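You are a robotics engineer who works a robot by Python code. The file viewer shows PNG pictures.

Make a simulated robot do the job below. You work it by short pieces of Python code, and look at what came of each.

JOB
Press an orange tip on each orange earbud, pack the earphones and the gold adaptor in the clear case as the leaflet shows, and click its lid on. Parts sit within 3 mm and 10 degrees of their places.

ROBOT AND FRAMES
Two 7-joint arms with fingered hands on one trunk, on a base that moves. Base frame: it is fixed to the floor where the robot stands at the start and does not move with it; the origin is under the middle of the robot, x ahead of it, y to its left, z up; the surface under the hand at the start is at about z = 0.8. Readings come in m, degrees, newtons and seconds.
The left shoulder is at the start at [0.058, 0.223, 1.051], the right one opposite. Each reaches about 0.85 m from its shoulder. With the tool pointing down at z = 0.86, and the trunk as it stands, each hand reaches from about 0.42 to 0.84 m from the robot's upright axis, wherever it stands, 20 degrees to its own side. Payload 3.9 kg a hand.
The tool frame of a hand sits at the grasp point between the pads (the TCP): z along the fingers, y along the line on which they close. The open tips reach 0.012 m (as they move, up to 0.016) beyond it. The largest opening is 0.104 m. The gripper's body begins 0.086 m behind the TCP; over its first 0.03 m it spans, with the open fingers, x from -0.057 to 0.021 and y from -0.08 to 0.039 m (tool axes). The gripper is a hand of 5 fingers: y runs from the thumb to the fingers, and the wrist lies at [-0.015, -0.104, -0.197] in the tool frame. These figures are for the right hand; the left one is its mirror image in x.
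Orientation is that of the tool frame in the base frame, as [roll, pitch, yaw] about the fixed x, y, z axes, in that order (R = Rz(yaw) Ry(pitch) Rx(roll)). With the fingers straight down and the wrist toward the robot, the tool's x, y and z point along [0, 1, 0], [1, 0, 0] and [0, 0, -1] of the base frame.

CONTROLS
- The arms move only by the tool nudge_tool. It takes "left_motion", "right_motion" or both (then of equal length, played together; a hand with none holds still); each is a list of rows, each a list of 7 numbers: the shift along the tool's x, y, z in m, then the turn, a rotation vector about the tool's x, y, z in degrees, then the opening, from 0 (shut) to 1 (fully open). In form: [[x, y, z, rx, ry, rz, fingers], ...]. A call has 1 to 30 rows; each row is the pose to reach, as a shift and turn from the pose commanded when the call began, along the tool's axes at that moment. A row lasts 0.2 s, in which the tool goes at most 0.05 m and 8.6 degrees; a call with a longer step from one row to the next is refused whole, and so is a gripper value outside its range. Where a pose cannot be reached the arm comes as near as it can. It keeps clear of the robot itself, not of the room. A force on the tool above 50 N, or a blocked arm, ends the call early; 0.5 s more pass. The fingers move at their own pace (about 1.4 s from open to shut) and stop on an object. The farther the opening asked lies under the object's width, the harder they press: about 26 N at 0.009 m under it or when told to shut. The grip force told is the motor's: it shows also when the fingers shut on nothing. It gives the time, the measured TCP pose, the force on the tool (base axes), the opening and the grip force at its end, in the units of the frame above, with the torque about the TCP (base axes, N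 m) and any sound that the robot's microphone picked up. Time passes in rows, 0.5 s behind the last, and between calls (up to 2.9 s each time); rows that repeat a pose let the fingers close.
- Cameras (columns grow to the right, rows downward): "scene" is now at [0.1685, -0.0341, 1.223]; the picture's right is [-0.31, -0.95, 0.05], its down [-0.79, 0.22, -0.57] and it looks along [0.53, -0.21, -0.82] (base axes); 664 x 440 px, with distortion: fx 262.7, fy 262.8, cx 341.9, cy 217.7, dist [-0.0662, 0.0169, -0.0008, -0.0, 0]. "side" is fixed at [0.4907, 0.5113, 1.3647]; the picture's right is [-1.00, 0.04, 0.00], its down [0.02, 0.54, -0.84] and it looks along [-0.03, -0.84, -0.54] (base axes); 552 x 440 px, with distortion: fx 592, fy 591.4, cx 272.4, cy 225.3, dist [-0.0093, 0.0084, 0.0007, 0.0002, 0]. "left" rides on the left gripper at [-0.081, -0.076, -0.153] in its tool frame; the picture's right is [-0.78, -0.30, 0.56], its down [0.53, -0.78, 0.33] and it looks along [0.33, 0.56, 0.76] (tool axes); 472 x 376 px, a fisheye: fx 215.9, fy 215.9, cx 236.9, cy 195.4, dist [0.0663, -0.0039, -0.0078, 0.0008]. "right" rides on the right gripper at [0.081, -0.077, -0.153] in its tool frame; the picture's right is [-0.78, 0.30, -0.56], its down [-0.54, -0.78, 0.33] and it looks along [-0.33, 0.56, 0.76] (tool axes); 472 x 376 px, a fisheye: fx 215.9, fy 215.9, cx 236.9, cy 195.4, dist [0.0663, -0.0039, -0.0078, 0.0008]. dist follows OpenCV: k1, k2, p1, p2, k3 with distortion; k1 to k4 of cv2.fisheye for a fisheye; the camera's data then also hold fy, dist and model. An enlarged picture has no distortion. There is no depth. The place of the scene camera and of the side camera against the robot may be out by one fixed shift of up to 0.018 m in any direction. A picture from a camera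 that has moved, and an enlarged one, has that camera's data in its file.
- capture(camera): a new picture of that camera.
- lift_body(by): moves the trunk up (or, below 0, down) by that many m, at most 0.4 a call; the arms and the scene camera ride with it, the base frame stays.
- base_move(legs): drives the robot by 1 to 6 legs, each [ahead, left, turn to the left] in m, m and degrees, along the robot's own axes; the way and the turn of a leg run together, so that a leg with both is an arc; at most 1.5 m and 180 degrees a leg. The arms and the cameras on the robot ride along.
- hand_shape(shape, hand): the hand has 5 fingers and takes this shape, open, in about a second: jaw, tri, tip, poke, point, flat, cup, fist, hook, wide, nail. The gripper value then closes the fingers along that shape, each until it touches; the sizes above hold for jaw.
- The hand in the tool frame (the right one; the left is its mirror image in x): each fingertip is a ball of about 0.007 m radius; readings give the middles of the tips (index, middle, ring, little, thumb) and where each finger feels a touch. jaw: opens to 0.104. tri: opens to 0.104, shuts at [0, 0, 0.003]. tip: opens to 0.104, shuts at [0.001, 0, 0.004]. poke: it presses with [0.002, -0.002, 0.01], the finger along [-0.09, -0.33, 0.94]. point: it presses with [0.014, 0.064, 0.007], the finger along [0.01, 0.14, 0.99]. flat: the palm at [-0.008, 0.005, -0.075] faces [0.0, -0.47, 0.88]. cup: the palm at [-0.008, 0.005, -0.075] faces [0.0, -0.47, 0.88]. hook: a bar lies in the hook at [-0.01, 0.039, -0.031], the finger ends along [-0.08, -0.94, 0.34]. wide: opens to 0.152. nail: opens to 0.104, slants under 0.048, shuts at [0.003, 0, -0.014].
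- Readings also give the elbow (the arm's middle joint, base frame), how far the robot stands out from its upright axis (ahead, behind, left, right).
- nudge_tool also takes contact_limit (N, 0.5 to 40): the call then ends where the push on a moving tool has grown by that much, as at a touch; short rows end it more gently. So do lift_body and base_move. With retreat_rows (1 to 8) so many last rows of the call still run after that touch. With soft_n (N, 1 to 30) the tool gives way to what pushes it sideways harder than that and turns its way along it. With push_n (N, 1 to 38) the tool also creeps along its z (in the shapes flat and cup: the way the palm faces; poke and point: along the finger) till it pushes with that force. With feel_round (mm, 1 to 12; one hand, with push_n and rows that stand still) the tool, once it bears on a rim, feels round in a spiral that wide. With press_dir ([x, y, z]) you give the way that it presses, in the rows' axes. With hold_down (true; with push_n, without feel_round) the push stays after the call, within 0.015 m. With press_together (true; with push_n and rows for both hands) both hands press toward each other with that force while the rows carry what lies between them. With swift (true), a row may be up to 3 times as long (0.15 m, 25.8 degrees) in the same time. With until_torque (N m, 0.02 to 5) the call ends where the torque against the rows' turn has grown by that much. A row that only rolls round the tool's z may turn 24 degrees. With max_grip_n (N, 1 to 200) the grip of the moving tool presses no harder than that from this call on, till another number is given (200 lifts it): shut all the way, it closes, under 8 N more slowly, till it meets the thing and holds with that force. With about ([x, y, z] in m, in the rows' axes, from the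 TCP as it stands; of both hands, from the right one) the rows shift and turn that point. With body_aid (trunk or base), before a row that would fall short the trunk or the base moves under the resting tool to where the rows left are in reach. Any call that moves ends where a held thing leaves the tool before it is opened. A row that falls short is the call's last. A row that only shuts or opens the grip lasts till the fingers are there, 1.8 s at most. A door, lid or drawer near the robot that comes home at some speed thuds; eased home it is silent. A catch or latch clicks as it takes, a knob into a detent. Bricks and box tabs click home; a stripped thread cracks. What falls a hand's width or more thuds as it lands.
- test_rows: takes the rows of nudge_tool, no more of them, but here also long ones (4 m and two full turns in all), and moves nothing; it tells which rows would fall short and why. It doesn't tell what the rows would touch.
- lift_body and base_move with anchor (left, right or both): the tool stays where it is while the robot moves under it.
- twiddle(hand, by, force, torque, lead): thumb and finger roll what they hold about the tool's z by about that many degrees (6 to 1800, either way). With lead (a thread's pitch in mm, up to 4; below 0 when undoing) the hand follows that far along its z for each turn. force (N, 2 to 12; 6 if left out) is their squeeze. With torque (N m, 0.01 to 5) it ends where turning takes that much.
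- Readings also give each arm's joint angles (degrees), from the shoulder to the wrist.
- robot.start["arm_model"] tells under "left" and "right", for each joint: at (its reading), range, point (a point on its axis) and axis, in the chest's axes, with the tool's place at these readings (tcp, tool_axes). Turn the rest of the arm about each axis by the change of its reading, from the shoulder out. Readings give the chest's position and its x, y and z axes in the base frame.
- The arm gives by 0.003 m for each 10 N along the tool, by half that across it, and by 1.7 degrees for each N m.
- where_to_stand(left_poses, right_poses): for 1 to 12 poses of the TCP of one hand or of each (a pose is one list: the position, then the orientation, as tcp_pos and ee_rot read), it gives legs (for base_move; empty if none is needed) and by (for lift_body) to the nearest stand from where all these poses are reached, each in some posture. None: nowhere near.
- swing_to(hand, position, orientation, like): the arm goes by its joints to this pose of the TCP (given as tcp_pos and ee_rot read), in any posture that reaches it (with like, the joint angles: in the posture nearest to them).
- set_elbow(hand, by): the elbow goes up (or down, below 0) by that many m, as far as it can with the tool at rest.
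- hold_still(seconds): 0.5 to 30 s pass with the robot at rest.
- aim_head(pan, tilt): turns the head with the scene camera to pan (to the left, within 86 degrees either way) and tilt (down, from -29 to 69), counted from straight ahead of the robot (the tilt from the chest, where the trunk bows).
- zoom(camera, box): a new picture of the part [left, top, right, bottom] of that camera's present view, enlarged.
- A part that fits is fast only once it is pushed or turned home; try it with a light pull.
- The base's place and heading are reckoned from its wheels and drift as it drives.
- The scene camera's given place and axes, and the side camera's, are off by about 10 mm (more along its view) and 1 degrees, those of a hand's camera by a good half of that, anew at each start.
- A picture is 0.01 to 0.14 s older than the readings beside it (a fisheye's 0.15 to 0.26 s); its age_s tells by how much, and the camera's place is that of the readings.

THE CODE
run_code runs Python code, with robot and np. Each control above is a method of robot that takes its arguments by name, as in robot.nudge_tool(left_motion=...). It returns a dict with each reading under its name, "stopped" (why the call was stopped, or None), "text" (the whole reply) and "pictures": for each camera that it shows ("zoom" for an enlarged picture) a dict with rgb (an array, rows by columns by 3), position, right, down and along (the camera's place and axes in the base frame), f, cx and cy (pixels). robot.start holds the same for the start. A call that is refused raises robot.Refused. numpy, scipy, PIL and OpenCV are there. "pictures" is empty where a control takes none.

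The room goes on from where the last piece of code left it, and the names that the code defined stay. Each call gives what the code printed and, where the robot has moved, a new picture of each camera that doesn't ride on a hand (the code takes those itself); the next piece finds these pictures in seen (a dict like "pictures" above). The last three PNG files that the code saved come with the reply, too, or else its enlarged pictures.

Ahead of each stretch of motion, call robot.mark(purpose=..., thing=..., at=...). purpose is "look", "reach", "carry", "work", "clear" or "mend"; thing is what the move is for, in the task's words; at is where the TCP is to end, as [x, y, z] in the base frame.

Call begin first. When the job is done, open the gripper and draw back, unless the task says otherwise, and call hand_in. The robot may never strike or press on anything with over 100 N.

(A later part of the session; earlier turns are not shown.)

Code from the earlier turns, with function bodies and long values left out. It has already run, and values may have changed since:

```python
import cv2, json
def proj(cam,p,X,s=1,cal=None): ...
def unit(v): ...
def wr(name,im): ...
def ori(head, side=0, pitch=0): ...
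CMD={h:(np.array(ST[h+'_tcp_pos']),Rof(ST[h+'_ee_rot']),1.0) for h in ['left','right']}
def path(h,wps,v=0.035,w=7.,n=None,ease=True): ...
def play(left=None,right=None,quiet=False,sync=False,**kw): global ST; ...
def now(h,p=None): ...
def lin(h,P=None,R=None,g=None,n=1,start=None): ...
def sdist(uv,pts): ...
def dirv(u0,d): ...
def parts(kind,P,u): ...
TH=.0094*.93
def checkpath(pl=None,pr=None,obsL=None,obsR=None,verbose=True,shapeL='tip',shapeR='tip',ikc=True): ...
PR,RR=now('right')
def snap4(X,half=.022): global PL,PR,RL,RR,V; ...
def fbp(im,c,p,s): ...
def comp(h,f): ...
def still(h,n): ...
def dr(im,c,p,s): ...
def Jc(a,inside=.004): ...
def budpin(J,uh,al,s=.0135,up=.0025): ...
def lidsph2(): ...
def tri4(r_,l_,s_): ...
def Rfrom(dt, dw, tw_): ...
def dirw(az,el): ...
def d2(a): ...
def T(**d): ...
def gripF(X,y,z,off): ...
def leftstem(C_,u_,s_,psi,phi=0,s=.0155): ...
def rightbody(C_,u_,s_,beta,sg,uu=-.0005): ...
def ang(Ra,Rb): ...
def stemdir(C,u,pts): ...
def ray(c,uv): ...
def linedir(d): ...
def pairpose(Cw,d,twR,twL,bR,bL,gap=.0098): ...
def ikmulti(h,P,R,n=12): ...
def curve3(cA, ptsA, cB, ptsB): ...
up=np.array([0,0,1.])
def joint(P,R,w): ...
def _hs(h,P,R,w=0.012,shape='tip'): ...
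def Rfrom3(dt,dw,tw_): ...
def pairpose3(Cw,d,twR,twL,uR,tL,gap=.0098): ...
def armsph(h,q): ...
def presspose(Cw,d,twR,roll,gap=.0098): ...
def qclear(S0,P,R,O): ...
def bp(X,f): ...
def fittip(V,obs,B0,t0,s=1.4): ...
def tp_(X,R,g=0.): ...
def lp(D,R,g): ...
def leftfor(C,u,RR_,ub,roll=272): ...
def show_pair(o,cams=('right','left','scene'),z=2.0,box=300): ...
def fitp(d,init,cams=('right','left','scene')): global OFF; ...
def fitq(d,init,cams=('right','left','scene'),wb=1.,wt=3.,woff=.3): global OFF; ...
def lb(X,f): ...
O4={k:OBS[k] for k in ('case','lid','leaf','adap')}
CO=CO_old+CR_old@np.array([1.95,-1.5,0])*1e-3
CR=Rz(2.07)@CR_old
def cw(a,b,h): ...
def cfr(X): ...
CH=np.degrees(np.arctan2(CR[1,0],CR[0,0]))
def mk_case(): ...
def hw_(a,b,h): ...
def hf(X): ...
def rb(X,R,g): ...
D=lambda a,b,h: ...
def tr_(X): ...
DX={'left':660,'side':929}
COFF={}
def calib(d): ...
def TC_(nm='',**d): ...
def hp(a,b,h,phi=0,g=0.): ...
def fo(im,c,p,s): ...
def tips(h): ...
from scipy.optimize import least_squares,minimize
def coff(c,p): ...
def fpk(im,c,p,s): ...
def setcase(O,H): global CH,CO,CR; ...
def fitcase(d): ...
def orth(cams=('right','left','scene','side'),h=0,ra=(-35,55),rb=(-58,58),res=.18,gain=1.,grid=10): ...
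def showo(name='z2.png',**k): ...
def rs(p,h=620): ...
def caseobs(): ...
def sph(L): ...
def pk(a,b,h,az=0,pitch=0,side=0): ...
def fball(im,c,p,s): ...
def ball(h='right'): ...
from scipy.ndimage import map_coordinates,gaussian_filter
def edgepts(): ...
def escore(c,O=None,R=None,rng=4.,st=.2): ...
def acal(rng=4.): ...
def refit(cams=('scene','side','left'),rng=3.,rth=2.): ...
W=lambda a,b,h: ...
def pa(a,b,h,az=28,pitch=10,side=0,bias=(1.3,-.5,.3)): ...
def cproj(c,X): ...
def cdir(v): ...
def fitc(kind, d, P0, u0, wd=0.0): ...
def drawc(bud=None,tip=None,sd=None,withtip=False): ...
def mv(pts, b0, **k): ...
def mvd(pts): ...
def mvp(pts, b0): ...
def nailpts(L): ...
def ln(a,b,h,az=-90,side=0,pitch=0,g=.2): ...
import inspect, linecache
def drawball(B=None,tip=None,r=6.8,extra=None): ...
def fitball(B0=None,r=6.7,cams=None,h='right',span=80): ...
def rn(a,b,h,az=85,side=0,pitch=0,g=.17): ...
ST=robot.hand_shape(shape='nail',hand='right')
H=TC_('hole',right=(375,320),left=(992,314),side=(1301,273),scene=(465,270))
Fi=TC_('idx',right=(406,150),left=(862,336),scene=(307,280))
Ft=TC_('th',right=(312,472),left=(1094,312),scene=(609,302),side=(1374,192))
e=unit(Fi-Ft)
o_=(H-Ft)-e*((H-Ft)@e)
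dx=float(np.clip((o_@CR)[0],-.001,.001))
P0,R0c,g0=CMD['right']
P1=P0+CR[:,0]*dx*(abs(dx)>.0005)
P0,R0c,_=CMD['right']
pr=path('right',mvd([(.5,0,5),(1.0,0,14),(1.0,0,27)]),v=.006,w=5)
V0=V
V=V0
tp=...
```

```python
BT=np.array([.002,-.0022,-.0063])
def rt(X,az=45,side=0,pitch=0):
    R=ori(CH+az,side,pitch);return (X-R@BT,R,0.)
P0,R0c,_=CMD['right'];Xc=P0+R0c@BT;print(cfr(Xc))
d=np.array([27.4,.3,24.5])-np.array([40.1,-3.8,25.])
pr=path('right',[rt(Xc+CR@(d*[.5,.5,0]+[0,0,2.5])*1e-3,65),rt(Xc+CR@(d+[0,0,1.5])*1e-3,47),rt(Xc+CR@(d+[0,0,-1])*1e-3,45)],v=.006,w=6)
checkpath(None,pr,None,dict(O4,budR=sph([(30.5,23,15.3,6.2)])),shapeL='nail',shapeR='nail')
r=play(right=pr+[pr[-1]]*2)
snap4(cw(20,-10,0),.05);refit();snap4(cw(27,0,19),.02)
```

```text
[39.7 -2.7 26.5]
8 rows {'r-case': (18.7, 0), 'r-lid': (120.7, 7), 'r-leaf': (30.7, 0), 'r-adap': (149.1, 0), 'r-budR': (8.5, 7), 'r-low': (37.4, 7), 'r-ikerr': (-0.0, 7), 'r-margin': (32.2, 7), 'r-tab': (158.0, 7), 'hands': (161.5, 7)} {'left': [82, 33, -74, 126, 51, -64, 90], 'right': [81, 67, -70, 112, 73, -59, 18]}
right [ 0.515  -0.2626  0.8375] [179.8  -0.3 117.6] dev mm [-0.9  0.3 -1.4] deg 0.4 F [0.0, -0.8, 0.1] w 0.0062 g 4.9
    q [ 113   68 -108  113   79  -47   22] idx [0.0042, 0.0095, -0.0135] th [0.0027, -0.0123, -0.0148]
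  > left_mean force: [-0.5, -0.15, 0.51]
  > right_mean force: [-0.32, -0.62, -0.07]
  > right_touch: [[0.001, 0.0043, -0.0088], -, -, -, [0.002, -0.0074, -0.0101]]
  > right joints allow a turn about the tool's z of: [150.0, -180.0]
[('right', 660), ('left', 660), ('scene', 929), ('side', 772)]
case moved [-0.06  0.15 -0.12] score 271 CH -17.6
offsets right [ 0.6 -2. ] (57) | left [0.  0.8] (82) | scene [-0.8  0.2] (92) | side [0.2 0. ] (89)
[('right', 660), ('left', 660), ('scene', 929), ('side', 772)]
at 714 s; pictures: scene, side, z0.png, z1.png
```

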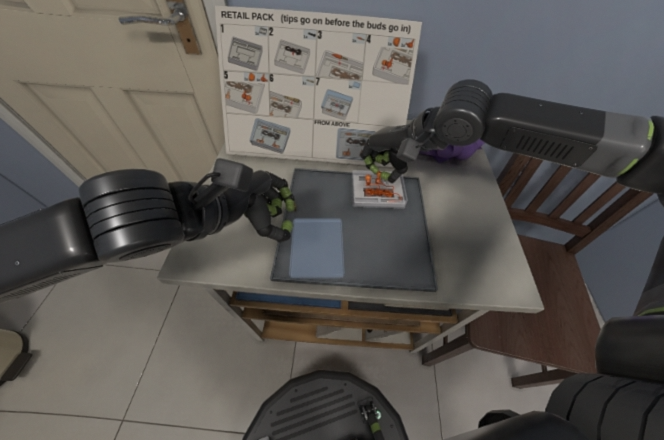

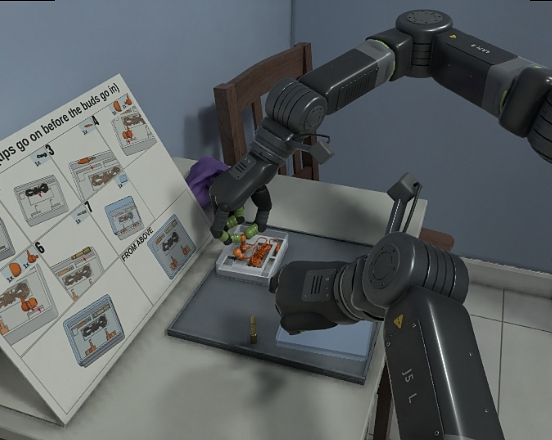

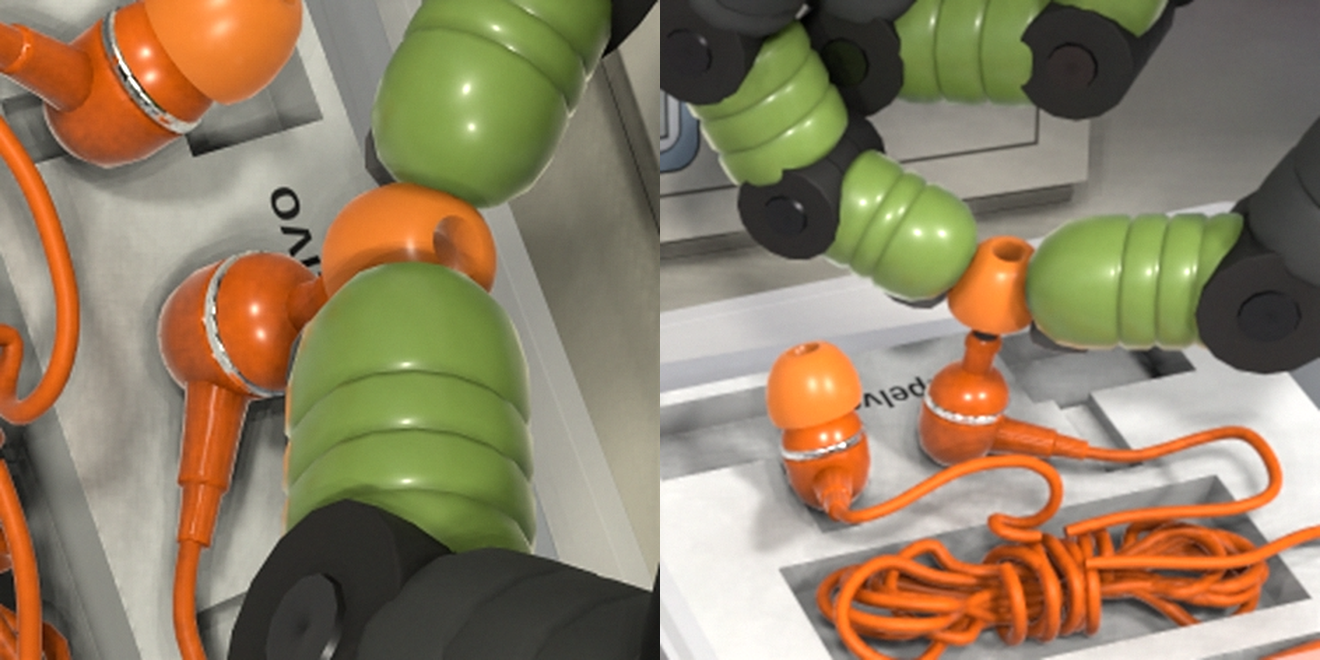

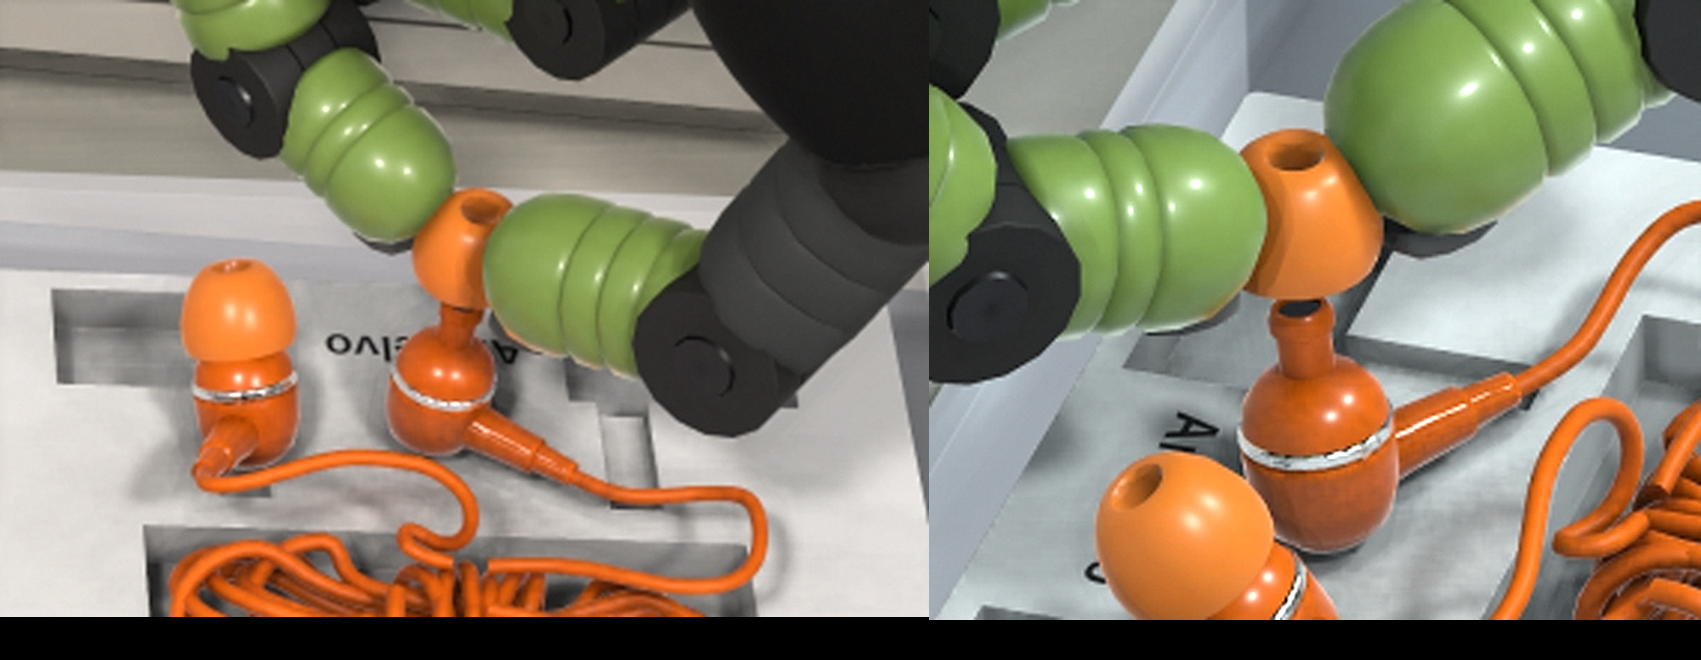

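```python
print(TH)
def autoedges(c,G,feats,off,win=.7,n=60,green_ok=False):
    p=V[c];rgb=p['rgb'].astype(float);s=rgb.sum(2)+20
    O=gaussian_filter((rgb[...,0]-rgb[...,1]),.6);Lm=gaussian_filter(rgb[...,0],.6);Gn=gaussian_filter((rgb[...,1]-(rgb[...,0]+rgb[...,2])/2)/(s/3),.6)
    sc=p['f']/np.linalg.norm(CO-p['position'])*1e-3;out={}
    for f in feats:
        uv=proj(c,p,G[f].reshape(-1,3))+off*sc;hull=cv2.convexHull(uv.astype(np.float32))[:,0].astype(float);hull=np.vstack([hull,hull[:1]])
        d=np.r_[0,np.cumsum(np.linalg.norm(np.diff(hull,axis=0),axis=1))];t=np.linspace(0,d[-1],n if f in('sil','body') else n//3,endpoint=False)
        Q=np.c_[np.interp(t,d,hull[:,0]),np.interp(t,d,hull[:,1])];T_=np.roll(Q,-1,0)-np.roll(Q,1,0);N=np.c_[T_[:,1],-T_[:,0]];N/=np.linalg.norm(N,axis=1)[:,None]
        if ((Q-Q.mean(0))*N).sum()<0: N=-N
        pts=[]
        for q,nn in zip(Q,N):
            rr=np.arange(-win-.4,win+.4,.04)*sc;X=(q+np.outer(rr,nn))[:,::-1].T
            o=map_coordinates(O,X,order=1);L=map_coordinates(Lm,X,order=1);g=map_coordinates(Gn,X,order=1)
            i0,i1=o[:6].mean(),o[-6:].mean()
            if i0/(L[:6].mean()+10)<.3 or i1/(L[-6:].mean()+10)>.12 or (g[-6:].mean()>.15 and not green_ok): continue
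            k=np.where(o<(i0+i1)/2)[0]
            if len(k)==0 or k[0]<7 or k[0]>len(rr)-7: continue
            pts.append(q+rr[k[0]]*nn)
        if pts: out[f]=np.array(pts)
    return out
def fit2(init,man,cams=('right','left','scene','side'),wt=3.,wb=3.,woff=1.,its=3,draw=True,fixh=None):
    # init: {'tip':(P,u),'bud':(P,u)} base frame; man: {(kind,cam):{feature:px}} in the combined pictures
    global OF2
    kinds=['tip','bud'];scl={'tip':.993,'bud':.985};o0=np.array([OF2.get(c,COFF[c]) for c in cams],float)
    sc={c:V[c]['f']/np.linalg.norm(CO-V[c]['position'])*1e-3 for c in cams}
    def unpack(x): return {k:(init[k][0]+x[5*i:5*i+3]*1e-3,dirv(init[k][1],x[5*i+3:5*i+5]*.02)) for i,k in enumerate(kinds)},x[10:].reshape(-1,2)+o0
    def geo(k,o): return {f:o[k][0]+(np.array(v).reshape(-1,3)-o[k][0])*scl[k] for f,v in parts(k,*o[k]).items()}
    x=np.zeros(10+2*len(cams));M={k:{f:(np.array(v,float)-[DX.get(k[1],0),0])/1.4 for f,v in d.items()} for k,d in man.items()}
    for it in range(its+1):
        o,off=unpack(x);A={}
        if it>0 or not man:
            for k in kinds:
                G=geo(k,o)
                for ci,c in enumerate(cams): A[k,c]=autoedges(c,G,['sil'] if k=='tip' else ['body','noz','lip'],off[ci],win=.9 if it<2 else .5)
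        def res(x):
            o,off=unpack(x);e=[]
            for k in kinds:
                G=geo(k,o)
                for ci,c in enumerate(cams):
                    for D,w in ((M.get((k,c),{}),.2),(A.get((k,c),{}),.22)):
                        for f,pts in D.items():
                            uv=proj(c,V[c],G[f])+off[ci]*sc[c]
                            e+=list((uv[0]-pts.ravel())/sc[c]/w) if f in('hole','end') else list(sdist(uv,pts)/sc[c]/w)
            return np.r_[e,x[10:]/np.repeat([woff*(3 if c=='right' else .3) for c in cams],2),x[3:5]/wt,x[8:10]/wb,x[:3]/5,x[5:8]/5]
        sol=least_squares(res,x,loss='cauchy');x=sol.x
    o,off=unpack(x);OF2={c:off[i] for i,c in enumerate(cams)}
    B,t=o['tip'];C,u=o['bud'];N=C+u*.0123
    print('n',{k[0][0]+k[1][:2]:sum(len(v) for v in d.values()) for k,d in A.items()},'med %.2f'%np.median(abs(sol.fun)),'off',off.round(1).tolist())
    print('tip',cfr(B),(t@CR).round(3),'bud',cfr(C),(u@CR).round(3),'noz',cfr(N))
    lat=(N-B)-t*((N-B)@t);print('nozzle end depth in tip %.2f'%((N-B)@t*1e3),'lateral (a,b)',(lat@CR*1e3).round(2)[:2],'angle %.1f'%np.degrees(np.arccos(t@u)),'tip in tool',((B-PR)@RR*1e3).round(1),(t@RR).round(3))
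    if draw:
        ims=[]
        for c in cams:
            p=V[c];z=2.6/(sc[c]/6);cx,cy=proj(c,p,((B+C)/2+u*.002)[None])[0]+OF2[c]*sc[c];W_,H_=420,620
            Mx=np.array([[z,0,W_/2-cx*z],[0,z,H_/2-cy*z]]);im=cv2.warpAffine(p['rgb'],Mx,(W_,H_),flags=cv2.INTER_CUBIC)
            f2=lambda uv:np.round((uv*z+Mx[:,2])*8).astype(np.int32)
            for k in kinds:
                G=geo(k,o)
                for f,col in (('sil',(0,255,255)),('basering',(0,255,255)),('body',(255,255,0)),('lip',(255,255,0))):
                    if f in G: cv2.polylines(im,[f2(cv2.convexHull((proj(c,p,G[f])+OF2[c]*sc[c]).astype(np.float32))[:,0])],True,col,1,cv2.LINE_AA,3)
                for f in ('hole','end'):
                    if f in G: cv2.circle(im,tuple(int(v) for v in f2(proj(c,p,G[f])+OF2[c]*sc[c])[0]),16,(0,255,255),-1,cv2.LINE_AA,3)
                for f,pts in A.get((k,c),{}).items():
                    for q in f2(pts): cv2.circle(im,(int(q[0]),int(q[1])),12,(255,0,255),-1,cv2.LINE_AA,3)
            ims.append(im)
        wr('z2.png',np.hstack(ims))
    return o
OF2={}
man={('tip','right'):{'hole':[(459,244)],'sil':[(322,262),(335,222),(370,190),(405,183),(485,215),(497,255)]},
('tip','left'):{'hole':[(1011,252)],'sil':[(947,300),(958,322),(990,334),(1020,330),(985,241),(1015,237)]},
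('tip','scene'):{'hole':[(481,208)],'sil':[(413,255),(422,285),(450,305),(475,309),(470,188)]},
('tip','side'):{'hole':[(1295,155)],'sil':[(1250,287),(1290,299),(1340,293),(1372,268),(1383,235),(1260,138),(1300,128)]},
('bud','right'):{'ring':[(245,255),(215,290),(212,330),(228,370),(255,395)],'body':[(158,325),(170,295),(205,266),(165,365),(285,255)]},
('bud','left'):{'end':[(986,335)],'ring':[(928,400),(950,414),(980,420)],'body':[(920,425),(930,455),(950,465),(935,378),(1005,385)]},
('bud','scene'):{'ring':[(398,378),(420,398),(460,406),(490,398)],'body':[(388,410),(400,442),(430,455),(405,345),(495,370)]},
('bud','side'):{'end':[(1300,308)],'ring':[(1248,445),(1280,462),(1330,462),(1380,438)],'body':[(1241,430),(1255,392),(1380,385),(1398,470),(1375,535),(1330,553)]}}
o=fit2({'tip':(cw(26.5,0,23.5),cdir((.05,0,1))),'bud':(cw(26.2,.6,6.8),cdir((.1,-.03,1)))},man)
```

```text
0.008742000000000002
n {'tri': 23, 'tle': 28, 'tsc': 23, 'tsi': 28, 'bri': 32, 'ble': 46, 'bsc': 50, 'bsi': 53} med 0.38 off [[1.0, -1.8], [-0.1, 0.8], [-0.6, 0.1], [0.3, 0.3]]
tip [27.8  0.8 24.8] [-0.027  0.025  0.999] bud [26.4  0.6  7.4] [ 0.121 -0.037  0.992] noz [27.9  0.1 19.6]
nozzle end depth in tip -5.26 lateral (a,b) [-0.01 -0.49] angle 9.2 tip in tool [ 0.5 -1.9 -6.2] [ 0.04   0.003 -0.999]
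at 714 s; pictures: z2.png
```

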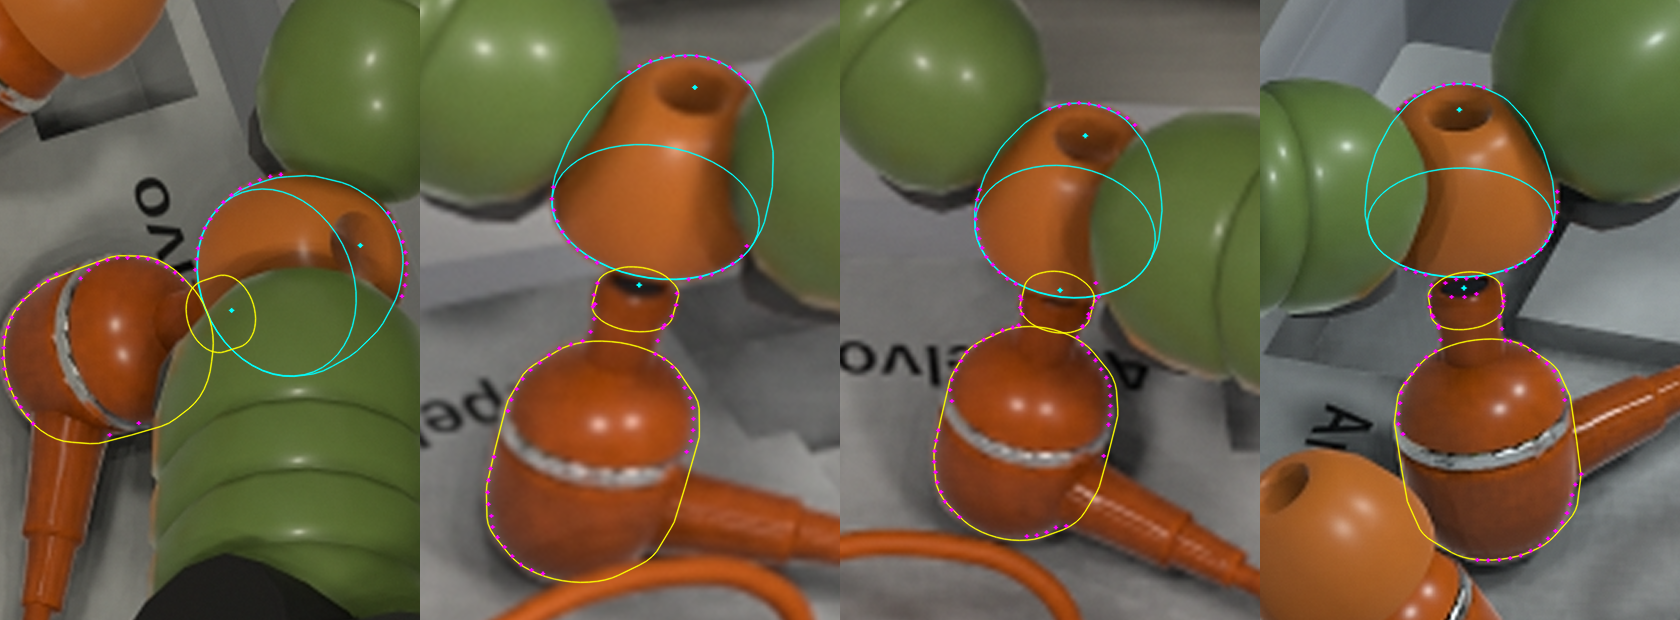

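```python
def step(d,n=3,hold=2,budmove=(0,0,0),frac=1.,wt=1.5,wb=2.,**kw):
    global o,r
    P0,R0c,g=CMD['right'];Pk,_=now('right');P1=P0+CR@np.array(d,float)*1e-3
    r=play(right=lin('right',P1,n=n)+[(P1,R0c,g)]*hold,**kw)
    print('F case',(np.array(ST.get('right_mean force',ST['right_force'] if 'right_force' in ST else [0,0,0]))@CR).round(1),[l for l in r['text'].split('\n') if 'sound' in l or 'click' in l])
    snap4(cw(27,0,17),.02)
    o=fit2({'tip':(o['tip'][0]+(PR-Pk)*frac,o['tip'][1]),'bud':(o['bud'][0]+CR@np.array(budmove,float)*1e-3,o['bud'][1])},{},wt=wt,wb=wb)
robot.mark(purpose='work',thing='orange tip, pressed on the left earbud again',at=(CMD['right'][0]-up*.012).tolist())
step((0.1,-.6,-3.6),contact_limit=2.5)
```

```text
right [ 0.5166 -0.2623  0.8338] [179.8  -0.3 117.6] dev mm [ 0.7  1.2 -1.5] deg 0.4 F [0.7, -0.4, -0.8] w 0.0062 g 5.6
    q [ 112   68 -108  112   79  -47   22] idx [0.0042, 0.0095, -0.0135] th [0.0027, -0.0123, -0.0148]
  > left_mean force: [-0.24, 0.01, 0.11]
  > right_mean force: [-0.15, -0.1, 0.02]
  > right_touch: [[0.0017, 0.0041, -0.0097], -, -, -, [0.0019, -0.0069, -0.0102]]
  > right joints allow a turn about the tool's z of: [150.0, -180.0]
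F case [-0.1 -0.1  0. ] []
[('right', 660), ('left', 660), ('scene', 929), ('side', 772)]
n {'tri': 20, 'tle': 27, 'tsc': 23, 'tsi': 25, 'bri': 30, 'ble': 41, 'bsc': 36, 'bsi': 42} med 0.31 off [[1.0, -2.3], [0.1, 0.9], [-0.8, 0.0], [0.3, 0.3]]
tip [28.2  0.9 21.4] [-0.017  0.031  0.999] bud [26.7  0.9  7.1] [0.096 0.003 0.995] noz [27.9  1.  19.3]
nozzle end depth in tip -2.08 lateral (a,b) [-0.3   0.17] angle 6.7 tip in tool [ 1.2 -3.3 -7.7] [ 0.036  0.015 -0.999]
at 715 s; pictures: scene, side, z0.png, z1.png, z2.png
```

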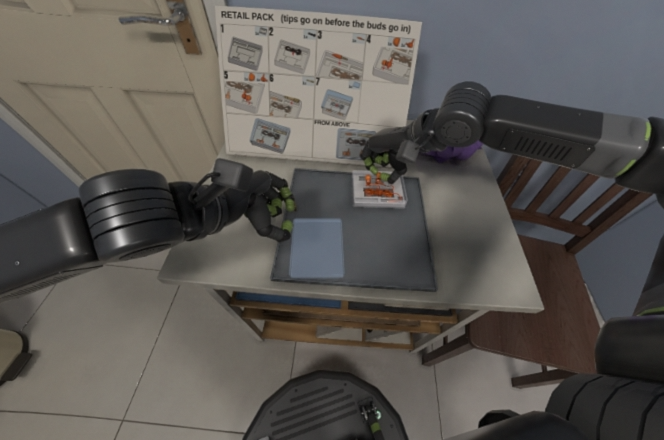

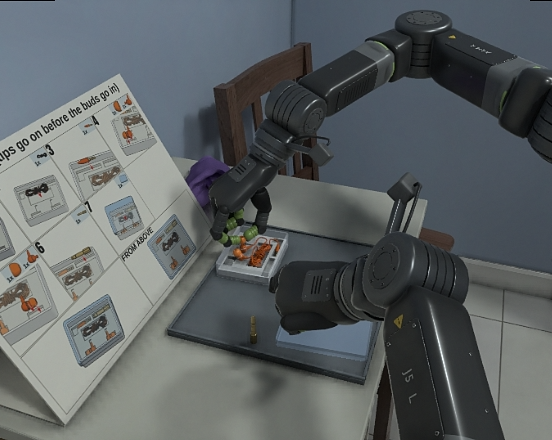

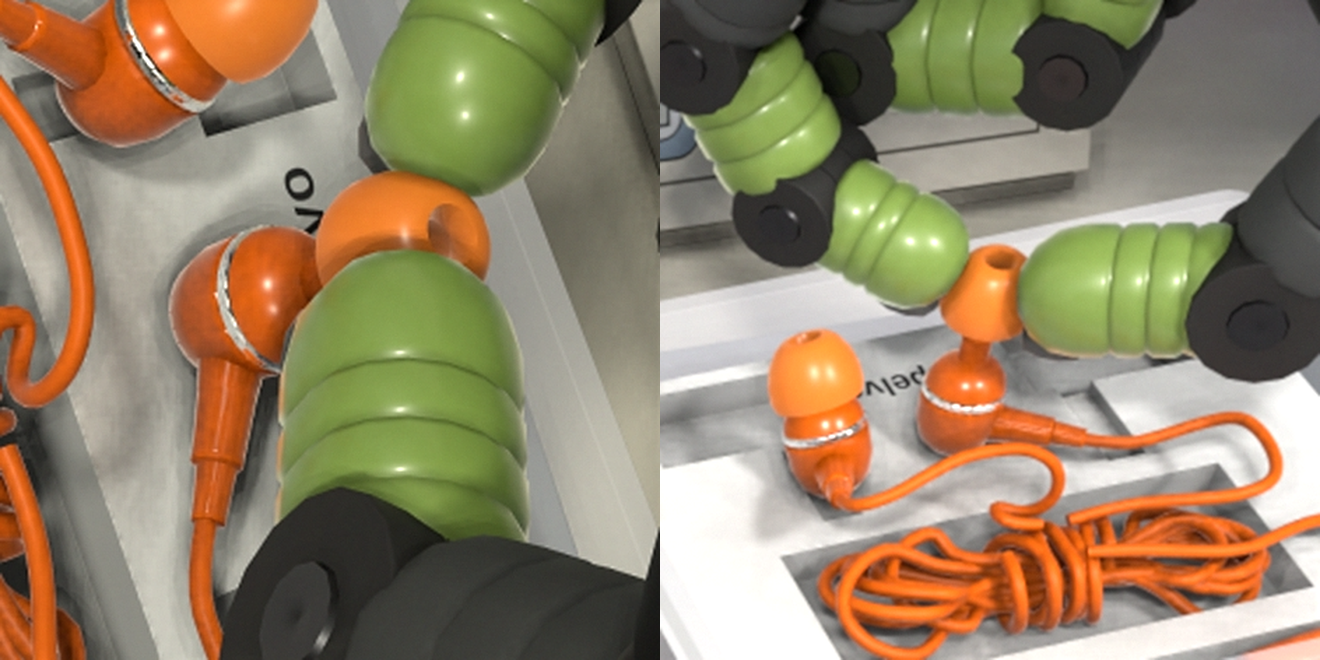

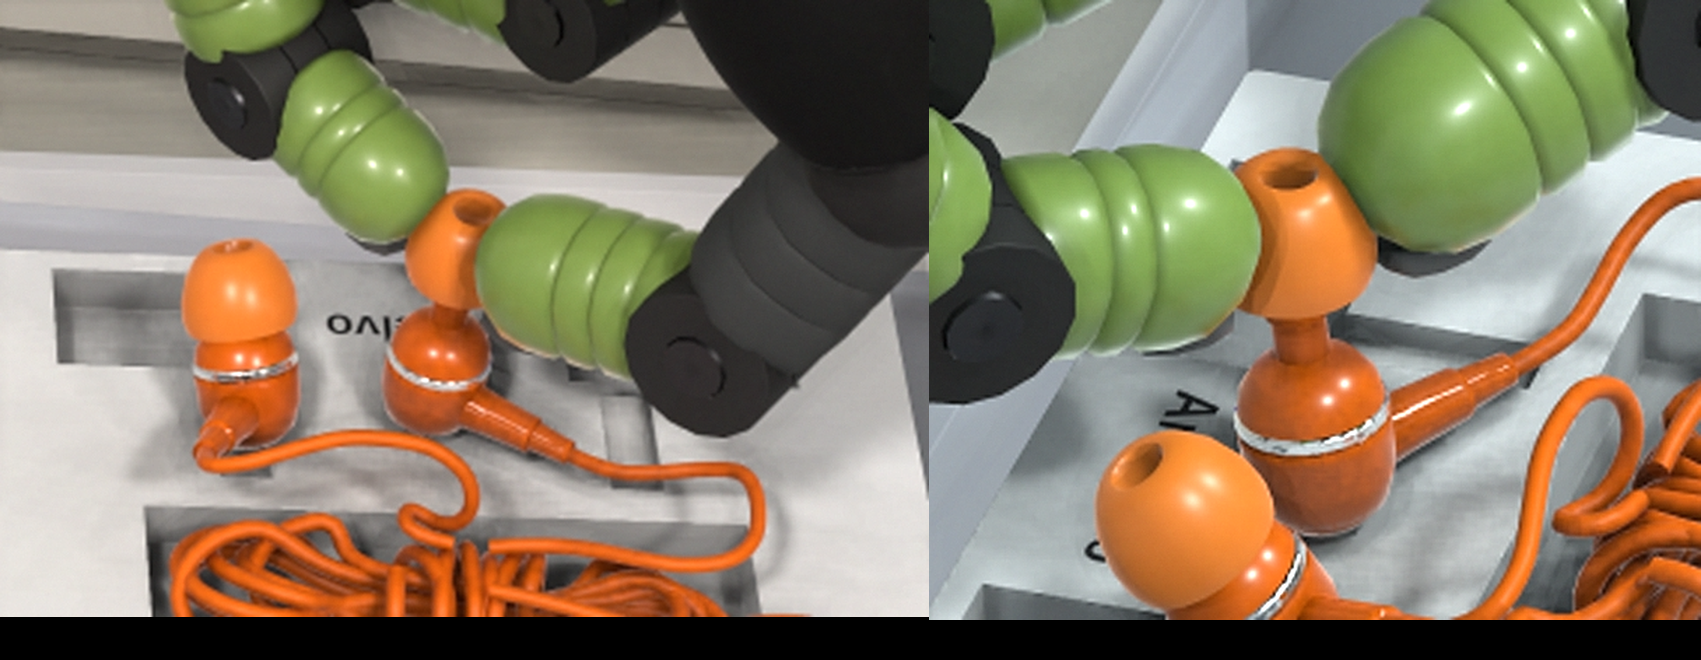

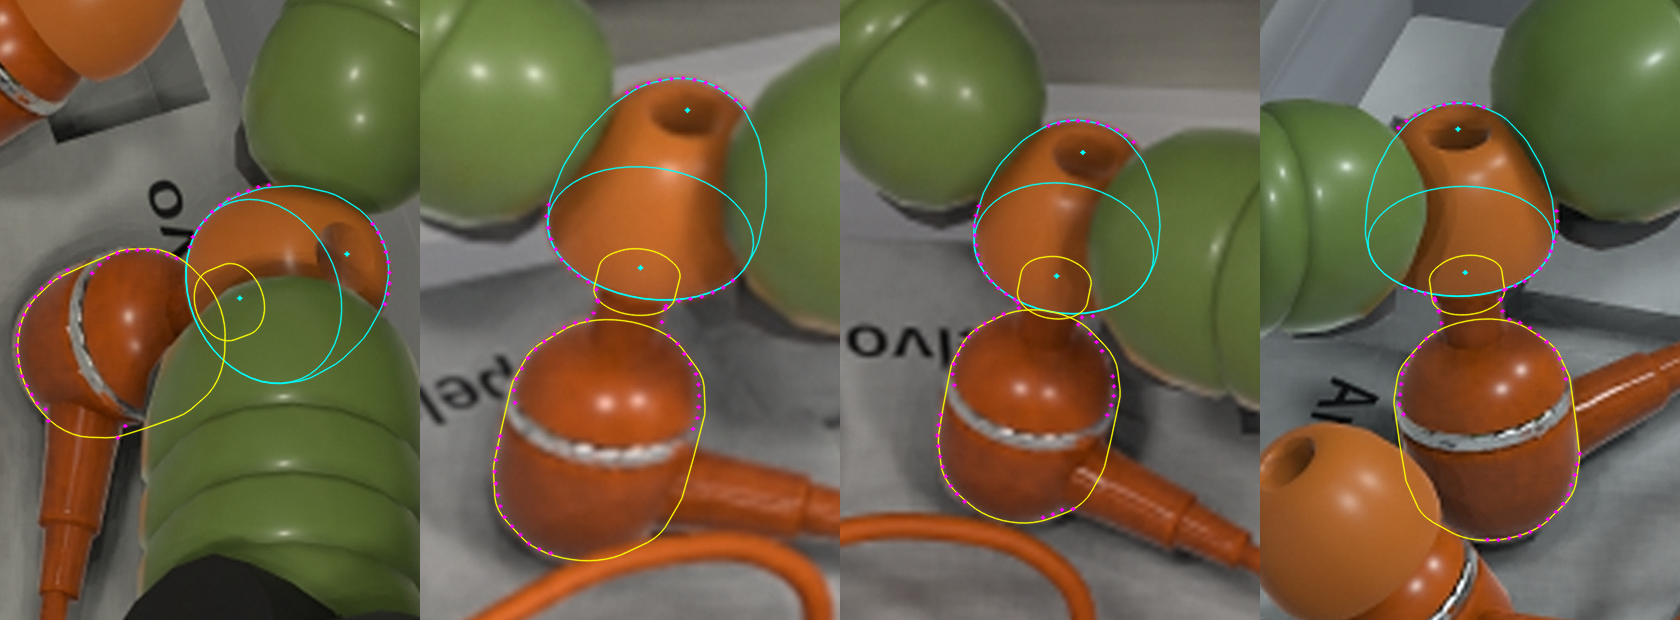

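```python
step((-.35,0.0,-3.0),n=4,contact_limit=2.5)
```

```text
right [ 0.5152 -0.2625  0.8317] [179.8  -0.2 117.8] dev mm [-0.3  0.9 -0.6] deg 0.4 F [0.1, -0.1, 1.0] w 0.0062 g 5.1
    q [ 112   68 -108  113   78  -47   22] idx [0.0042, 0.0095, -0.0135] th [0.0027, -0.0123, -0.0148]
  > left_mean force: [0.27, 0.19, -0.25]
  > right_mean force: [0.05, 0.05, 2.17]
  > right_touch: [[0.0012, 0.004, -0.0095], -, -, -, [0.0021, -0.0066, -0.0098]]
  > right joints allow a turn about the tool's z of: [150.0, -180.0]
F case [0.  0.1 2.2] []
[('right', 660), ('left', 660), ('scene', 929), ('side', 772)]
n {'tri': 19, 'tle': 25, 'tsc': 19, 'tsi': 23, 'bri': 25, 'ble': 29, 'bsc': 26, 'bsi': 31} med 0.28 off [[-0.8, -1.4], [0.0, 0.8], [-0.8, 0.1], [0.4, 0.2]]
tip [27.5  0.4 19. ] [-0.006  0.024  1.   ] bud [26.8  0.5  6.4] [ 0.055 -0.018  0.998] noz [27.4  0.3 18.7]
nozzle end depth in tip -0.34 lateral (a,b) [-0.09 -0.12] angle 4.2 tip in tool [-0.  -1.6 -8.5] [ 0.023  0.018 -1.   ]
at 716 s; pictures: scene, side, z0.png, z1.png, z2.png
```

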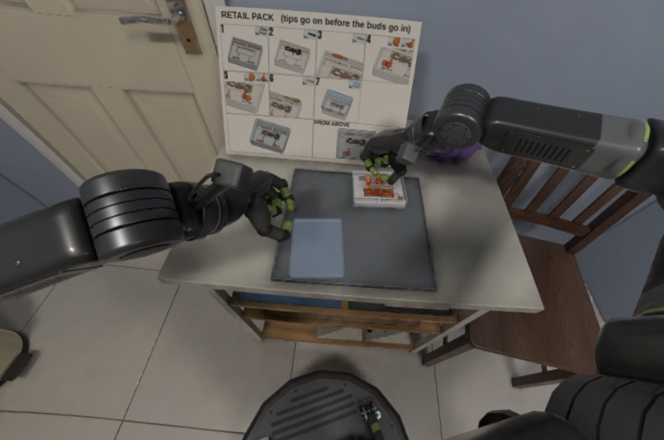

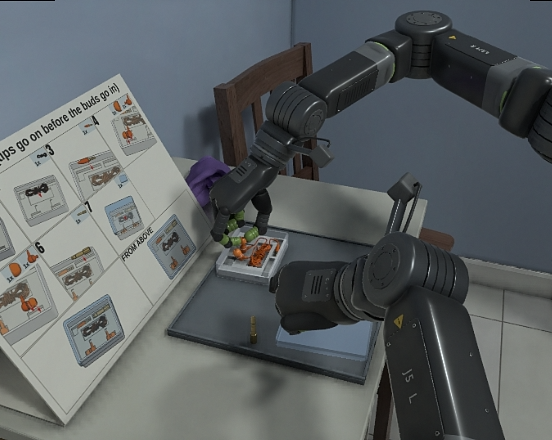

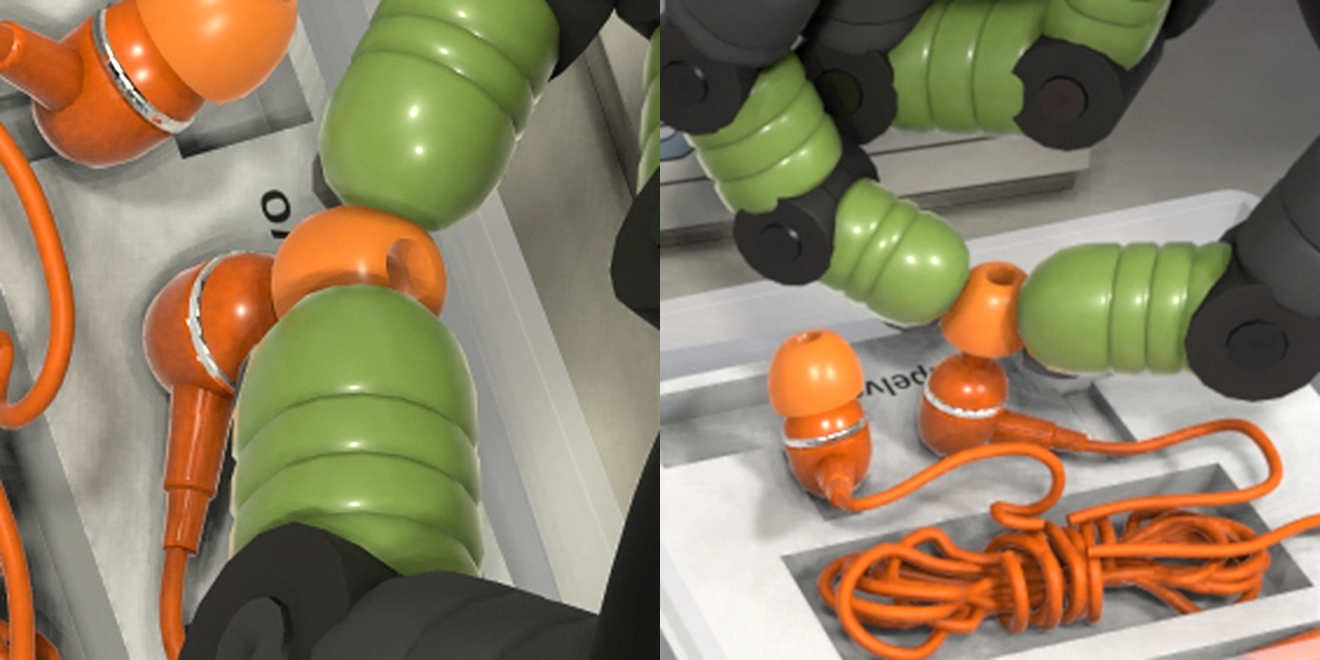

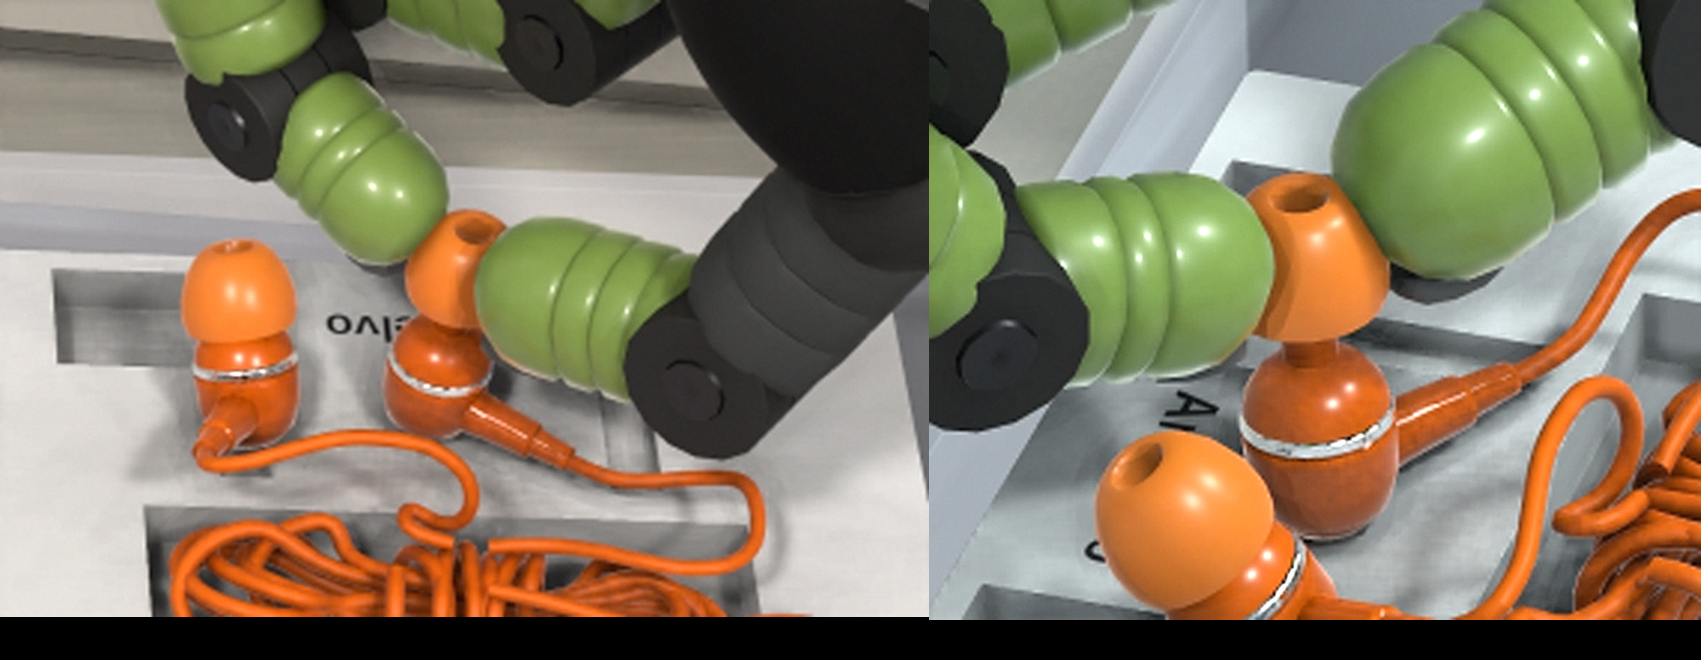

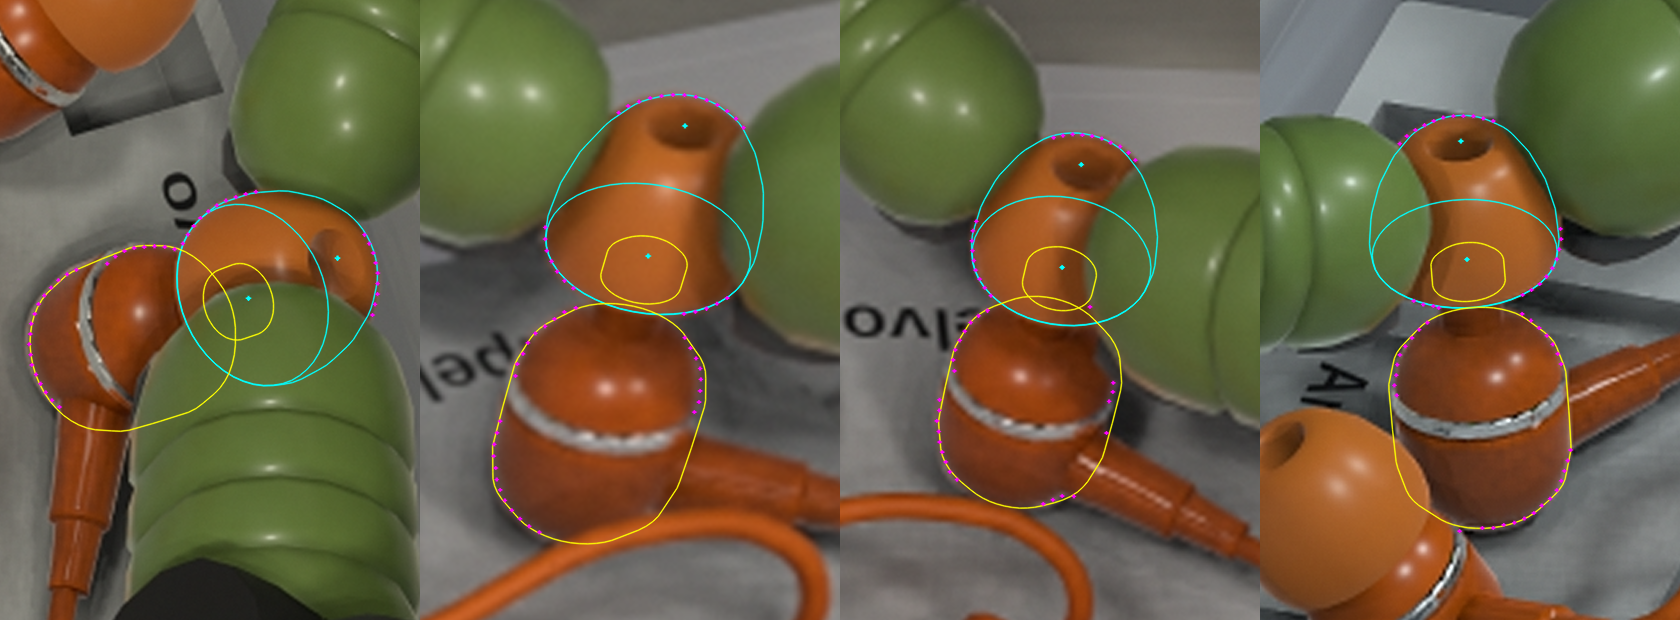

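```python
step((-.3,0.1,-2.5),n=4,contact_limit=6,max_grip_n=8,frac=.6)
```

```text
right [ 0.5164 -0.2633  0.8287] [179.8  -0.2 117.8] dev mm [ 1.1 -0.1 -1.1] deg 0.4 F [0.2, -0.1, 2.7] w 0.0062 g 7.4
    q [ 112   68 -108  112   78  -46   23] idx [0.0042, 0.0095, -0.0135] th [0.0027, -0.0123, -0.0148]
  > left_mean force: [-0.26, 0.03, 0.12]
  > right_mean force: [0.32, 0.25, 2.53]
  > right_touch: [[0.0008, 0.0042, -0.0092], -, -, -, [0.0011, -0.0077, -0.0086]]
  > right joints allow a turn about the tool's z of: [150.0, -180.0]
F case [0.2 0.3 2.5] []
[('right', 660), ('left', 660), ('scene', 929), ('side', 772)]
n {'tri': 17, 'tle': 21, 'tsc': 18, 'tsi': 19, 'bri': 25, 'ble': 26, 'bsc': 21, 'bsi': 28} med 0.29 off [[0.4, -2.0], [0.1, 0.9], [-0.8, 0.0], [0.4, 0.3]]
tip [27.6  0.7 17.4] [0.016 0.005 1.   ] bud [26.9  0.5  6.3] [ 0.036 -0.006  0.999] noz [27.4  0.4 18.6]
nozzle end depth in tip 1.21 lateral (a,b) [-0.29 -0.26] angle 1.3 tip in tool [ 0.2 -1.7 -6.7] [-0.006  0.02  -1.   ]
at 718 s; pictures: scene, side, z0.png, z1.png, z2.png
```

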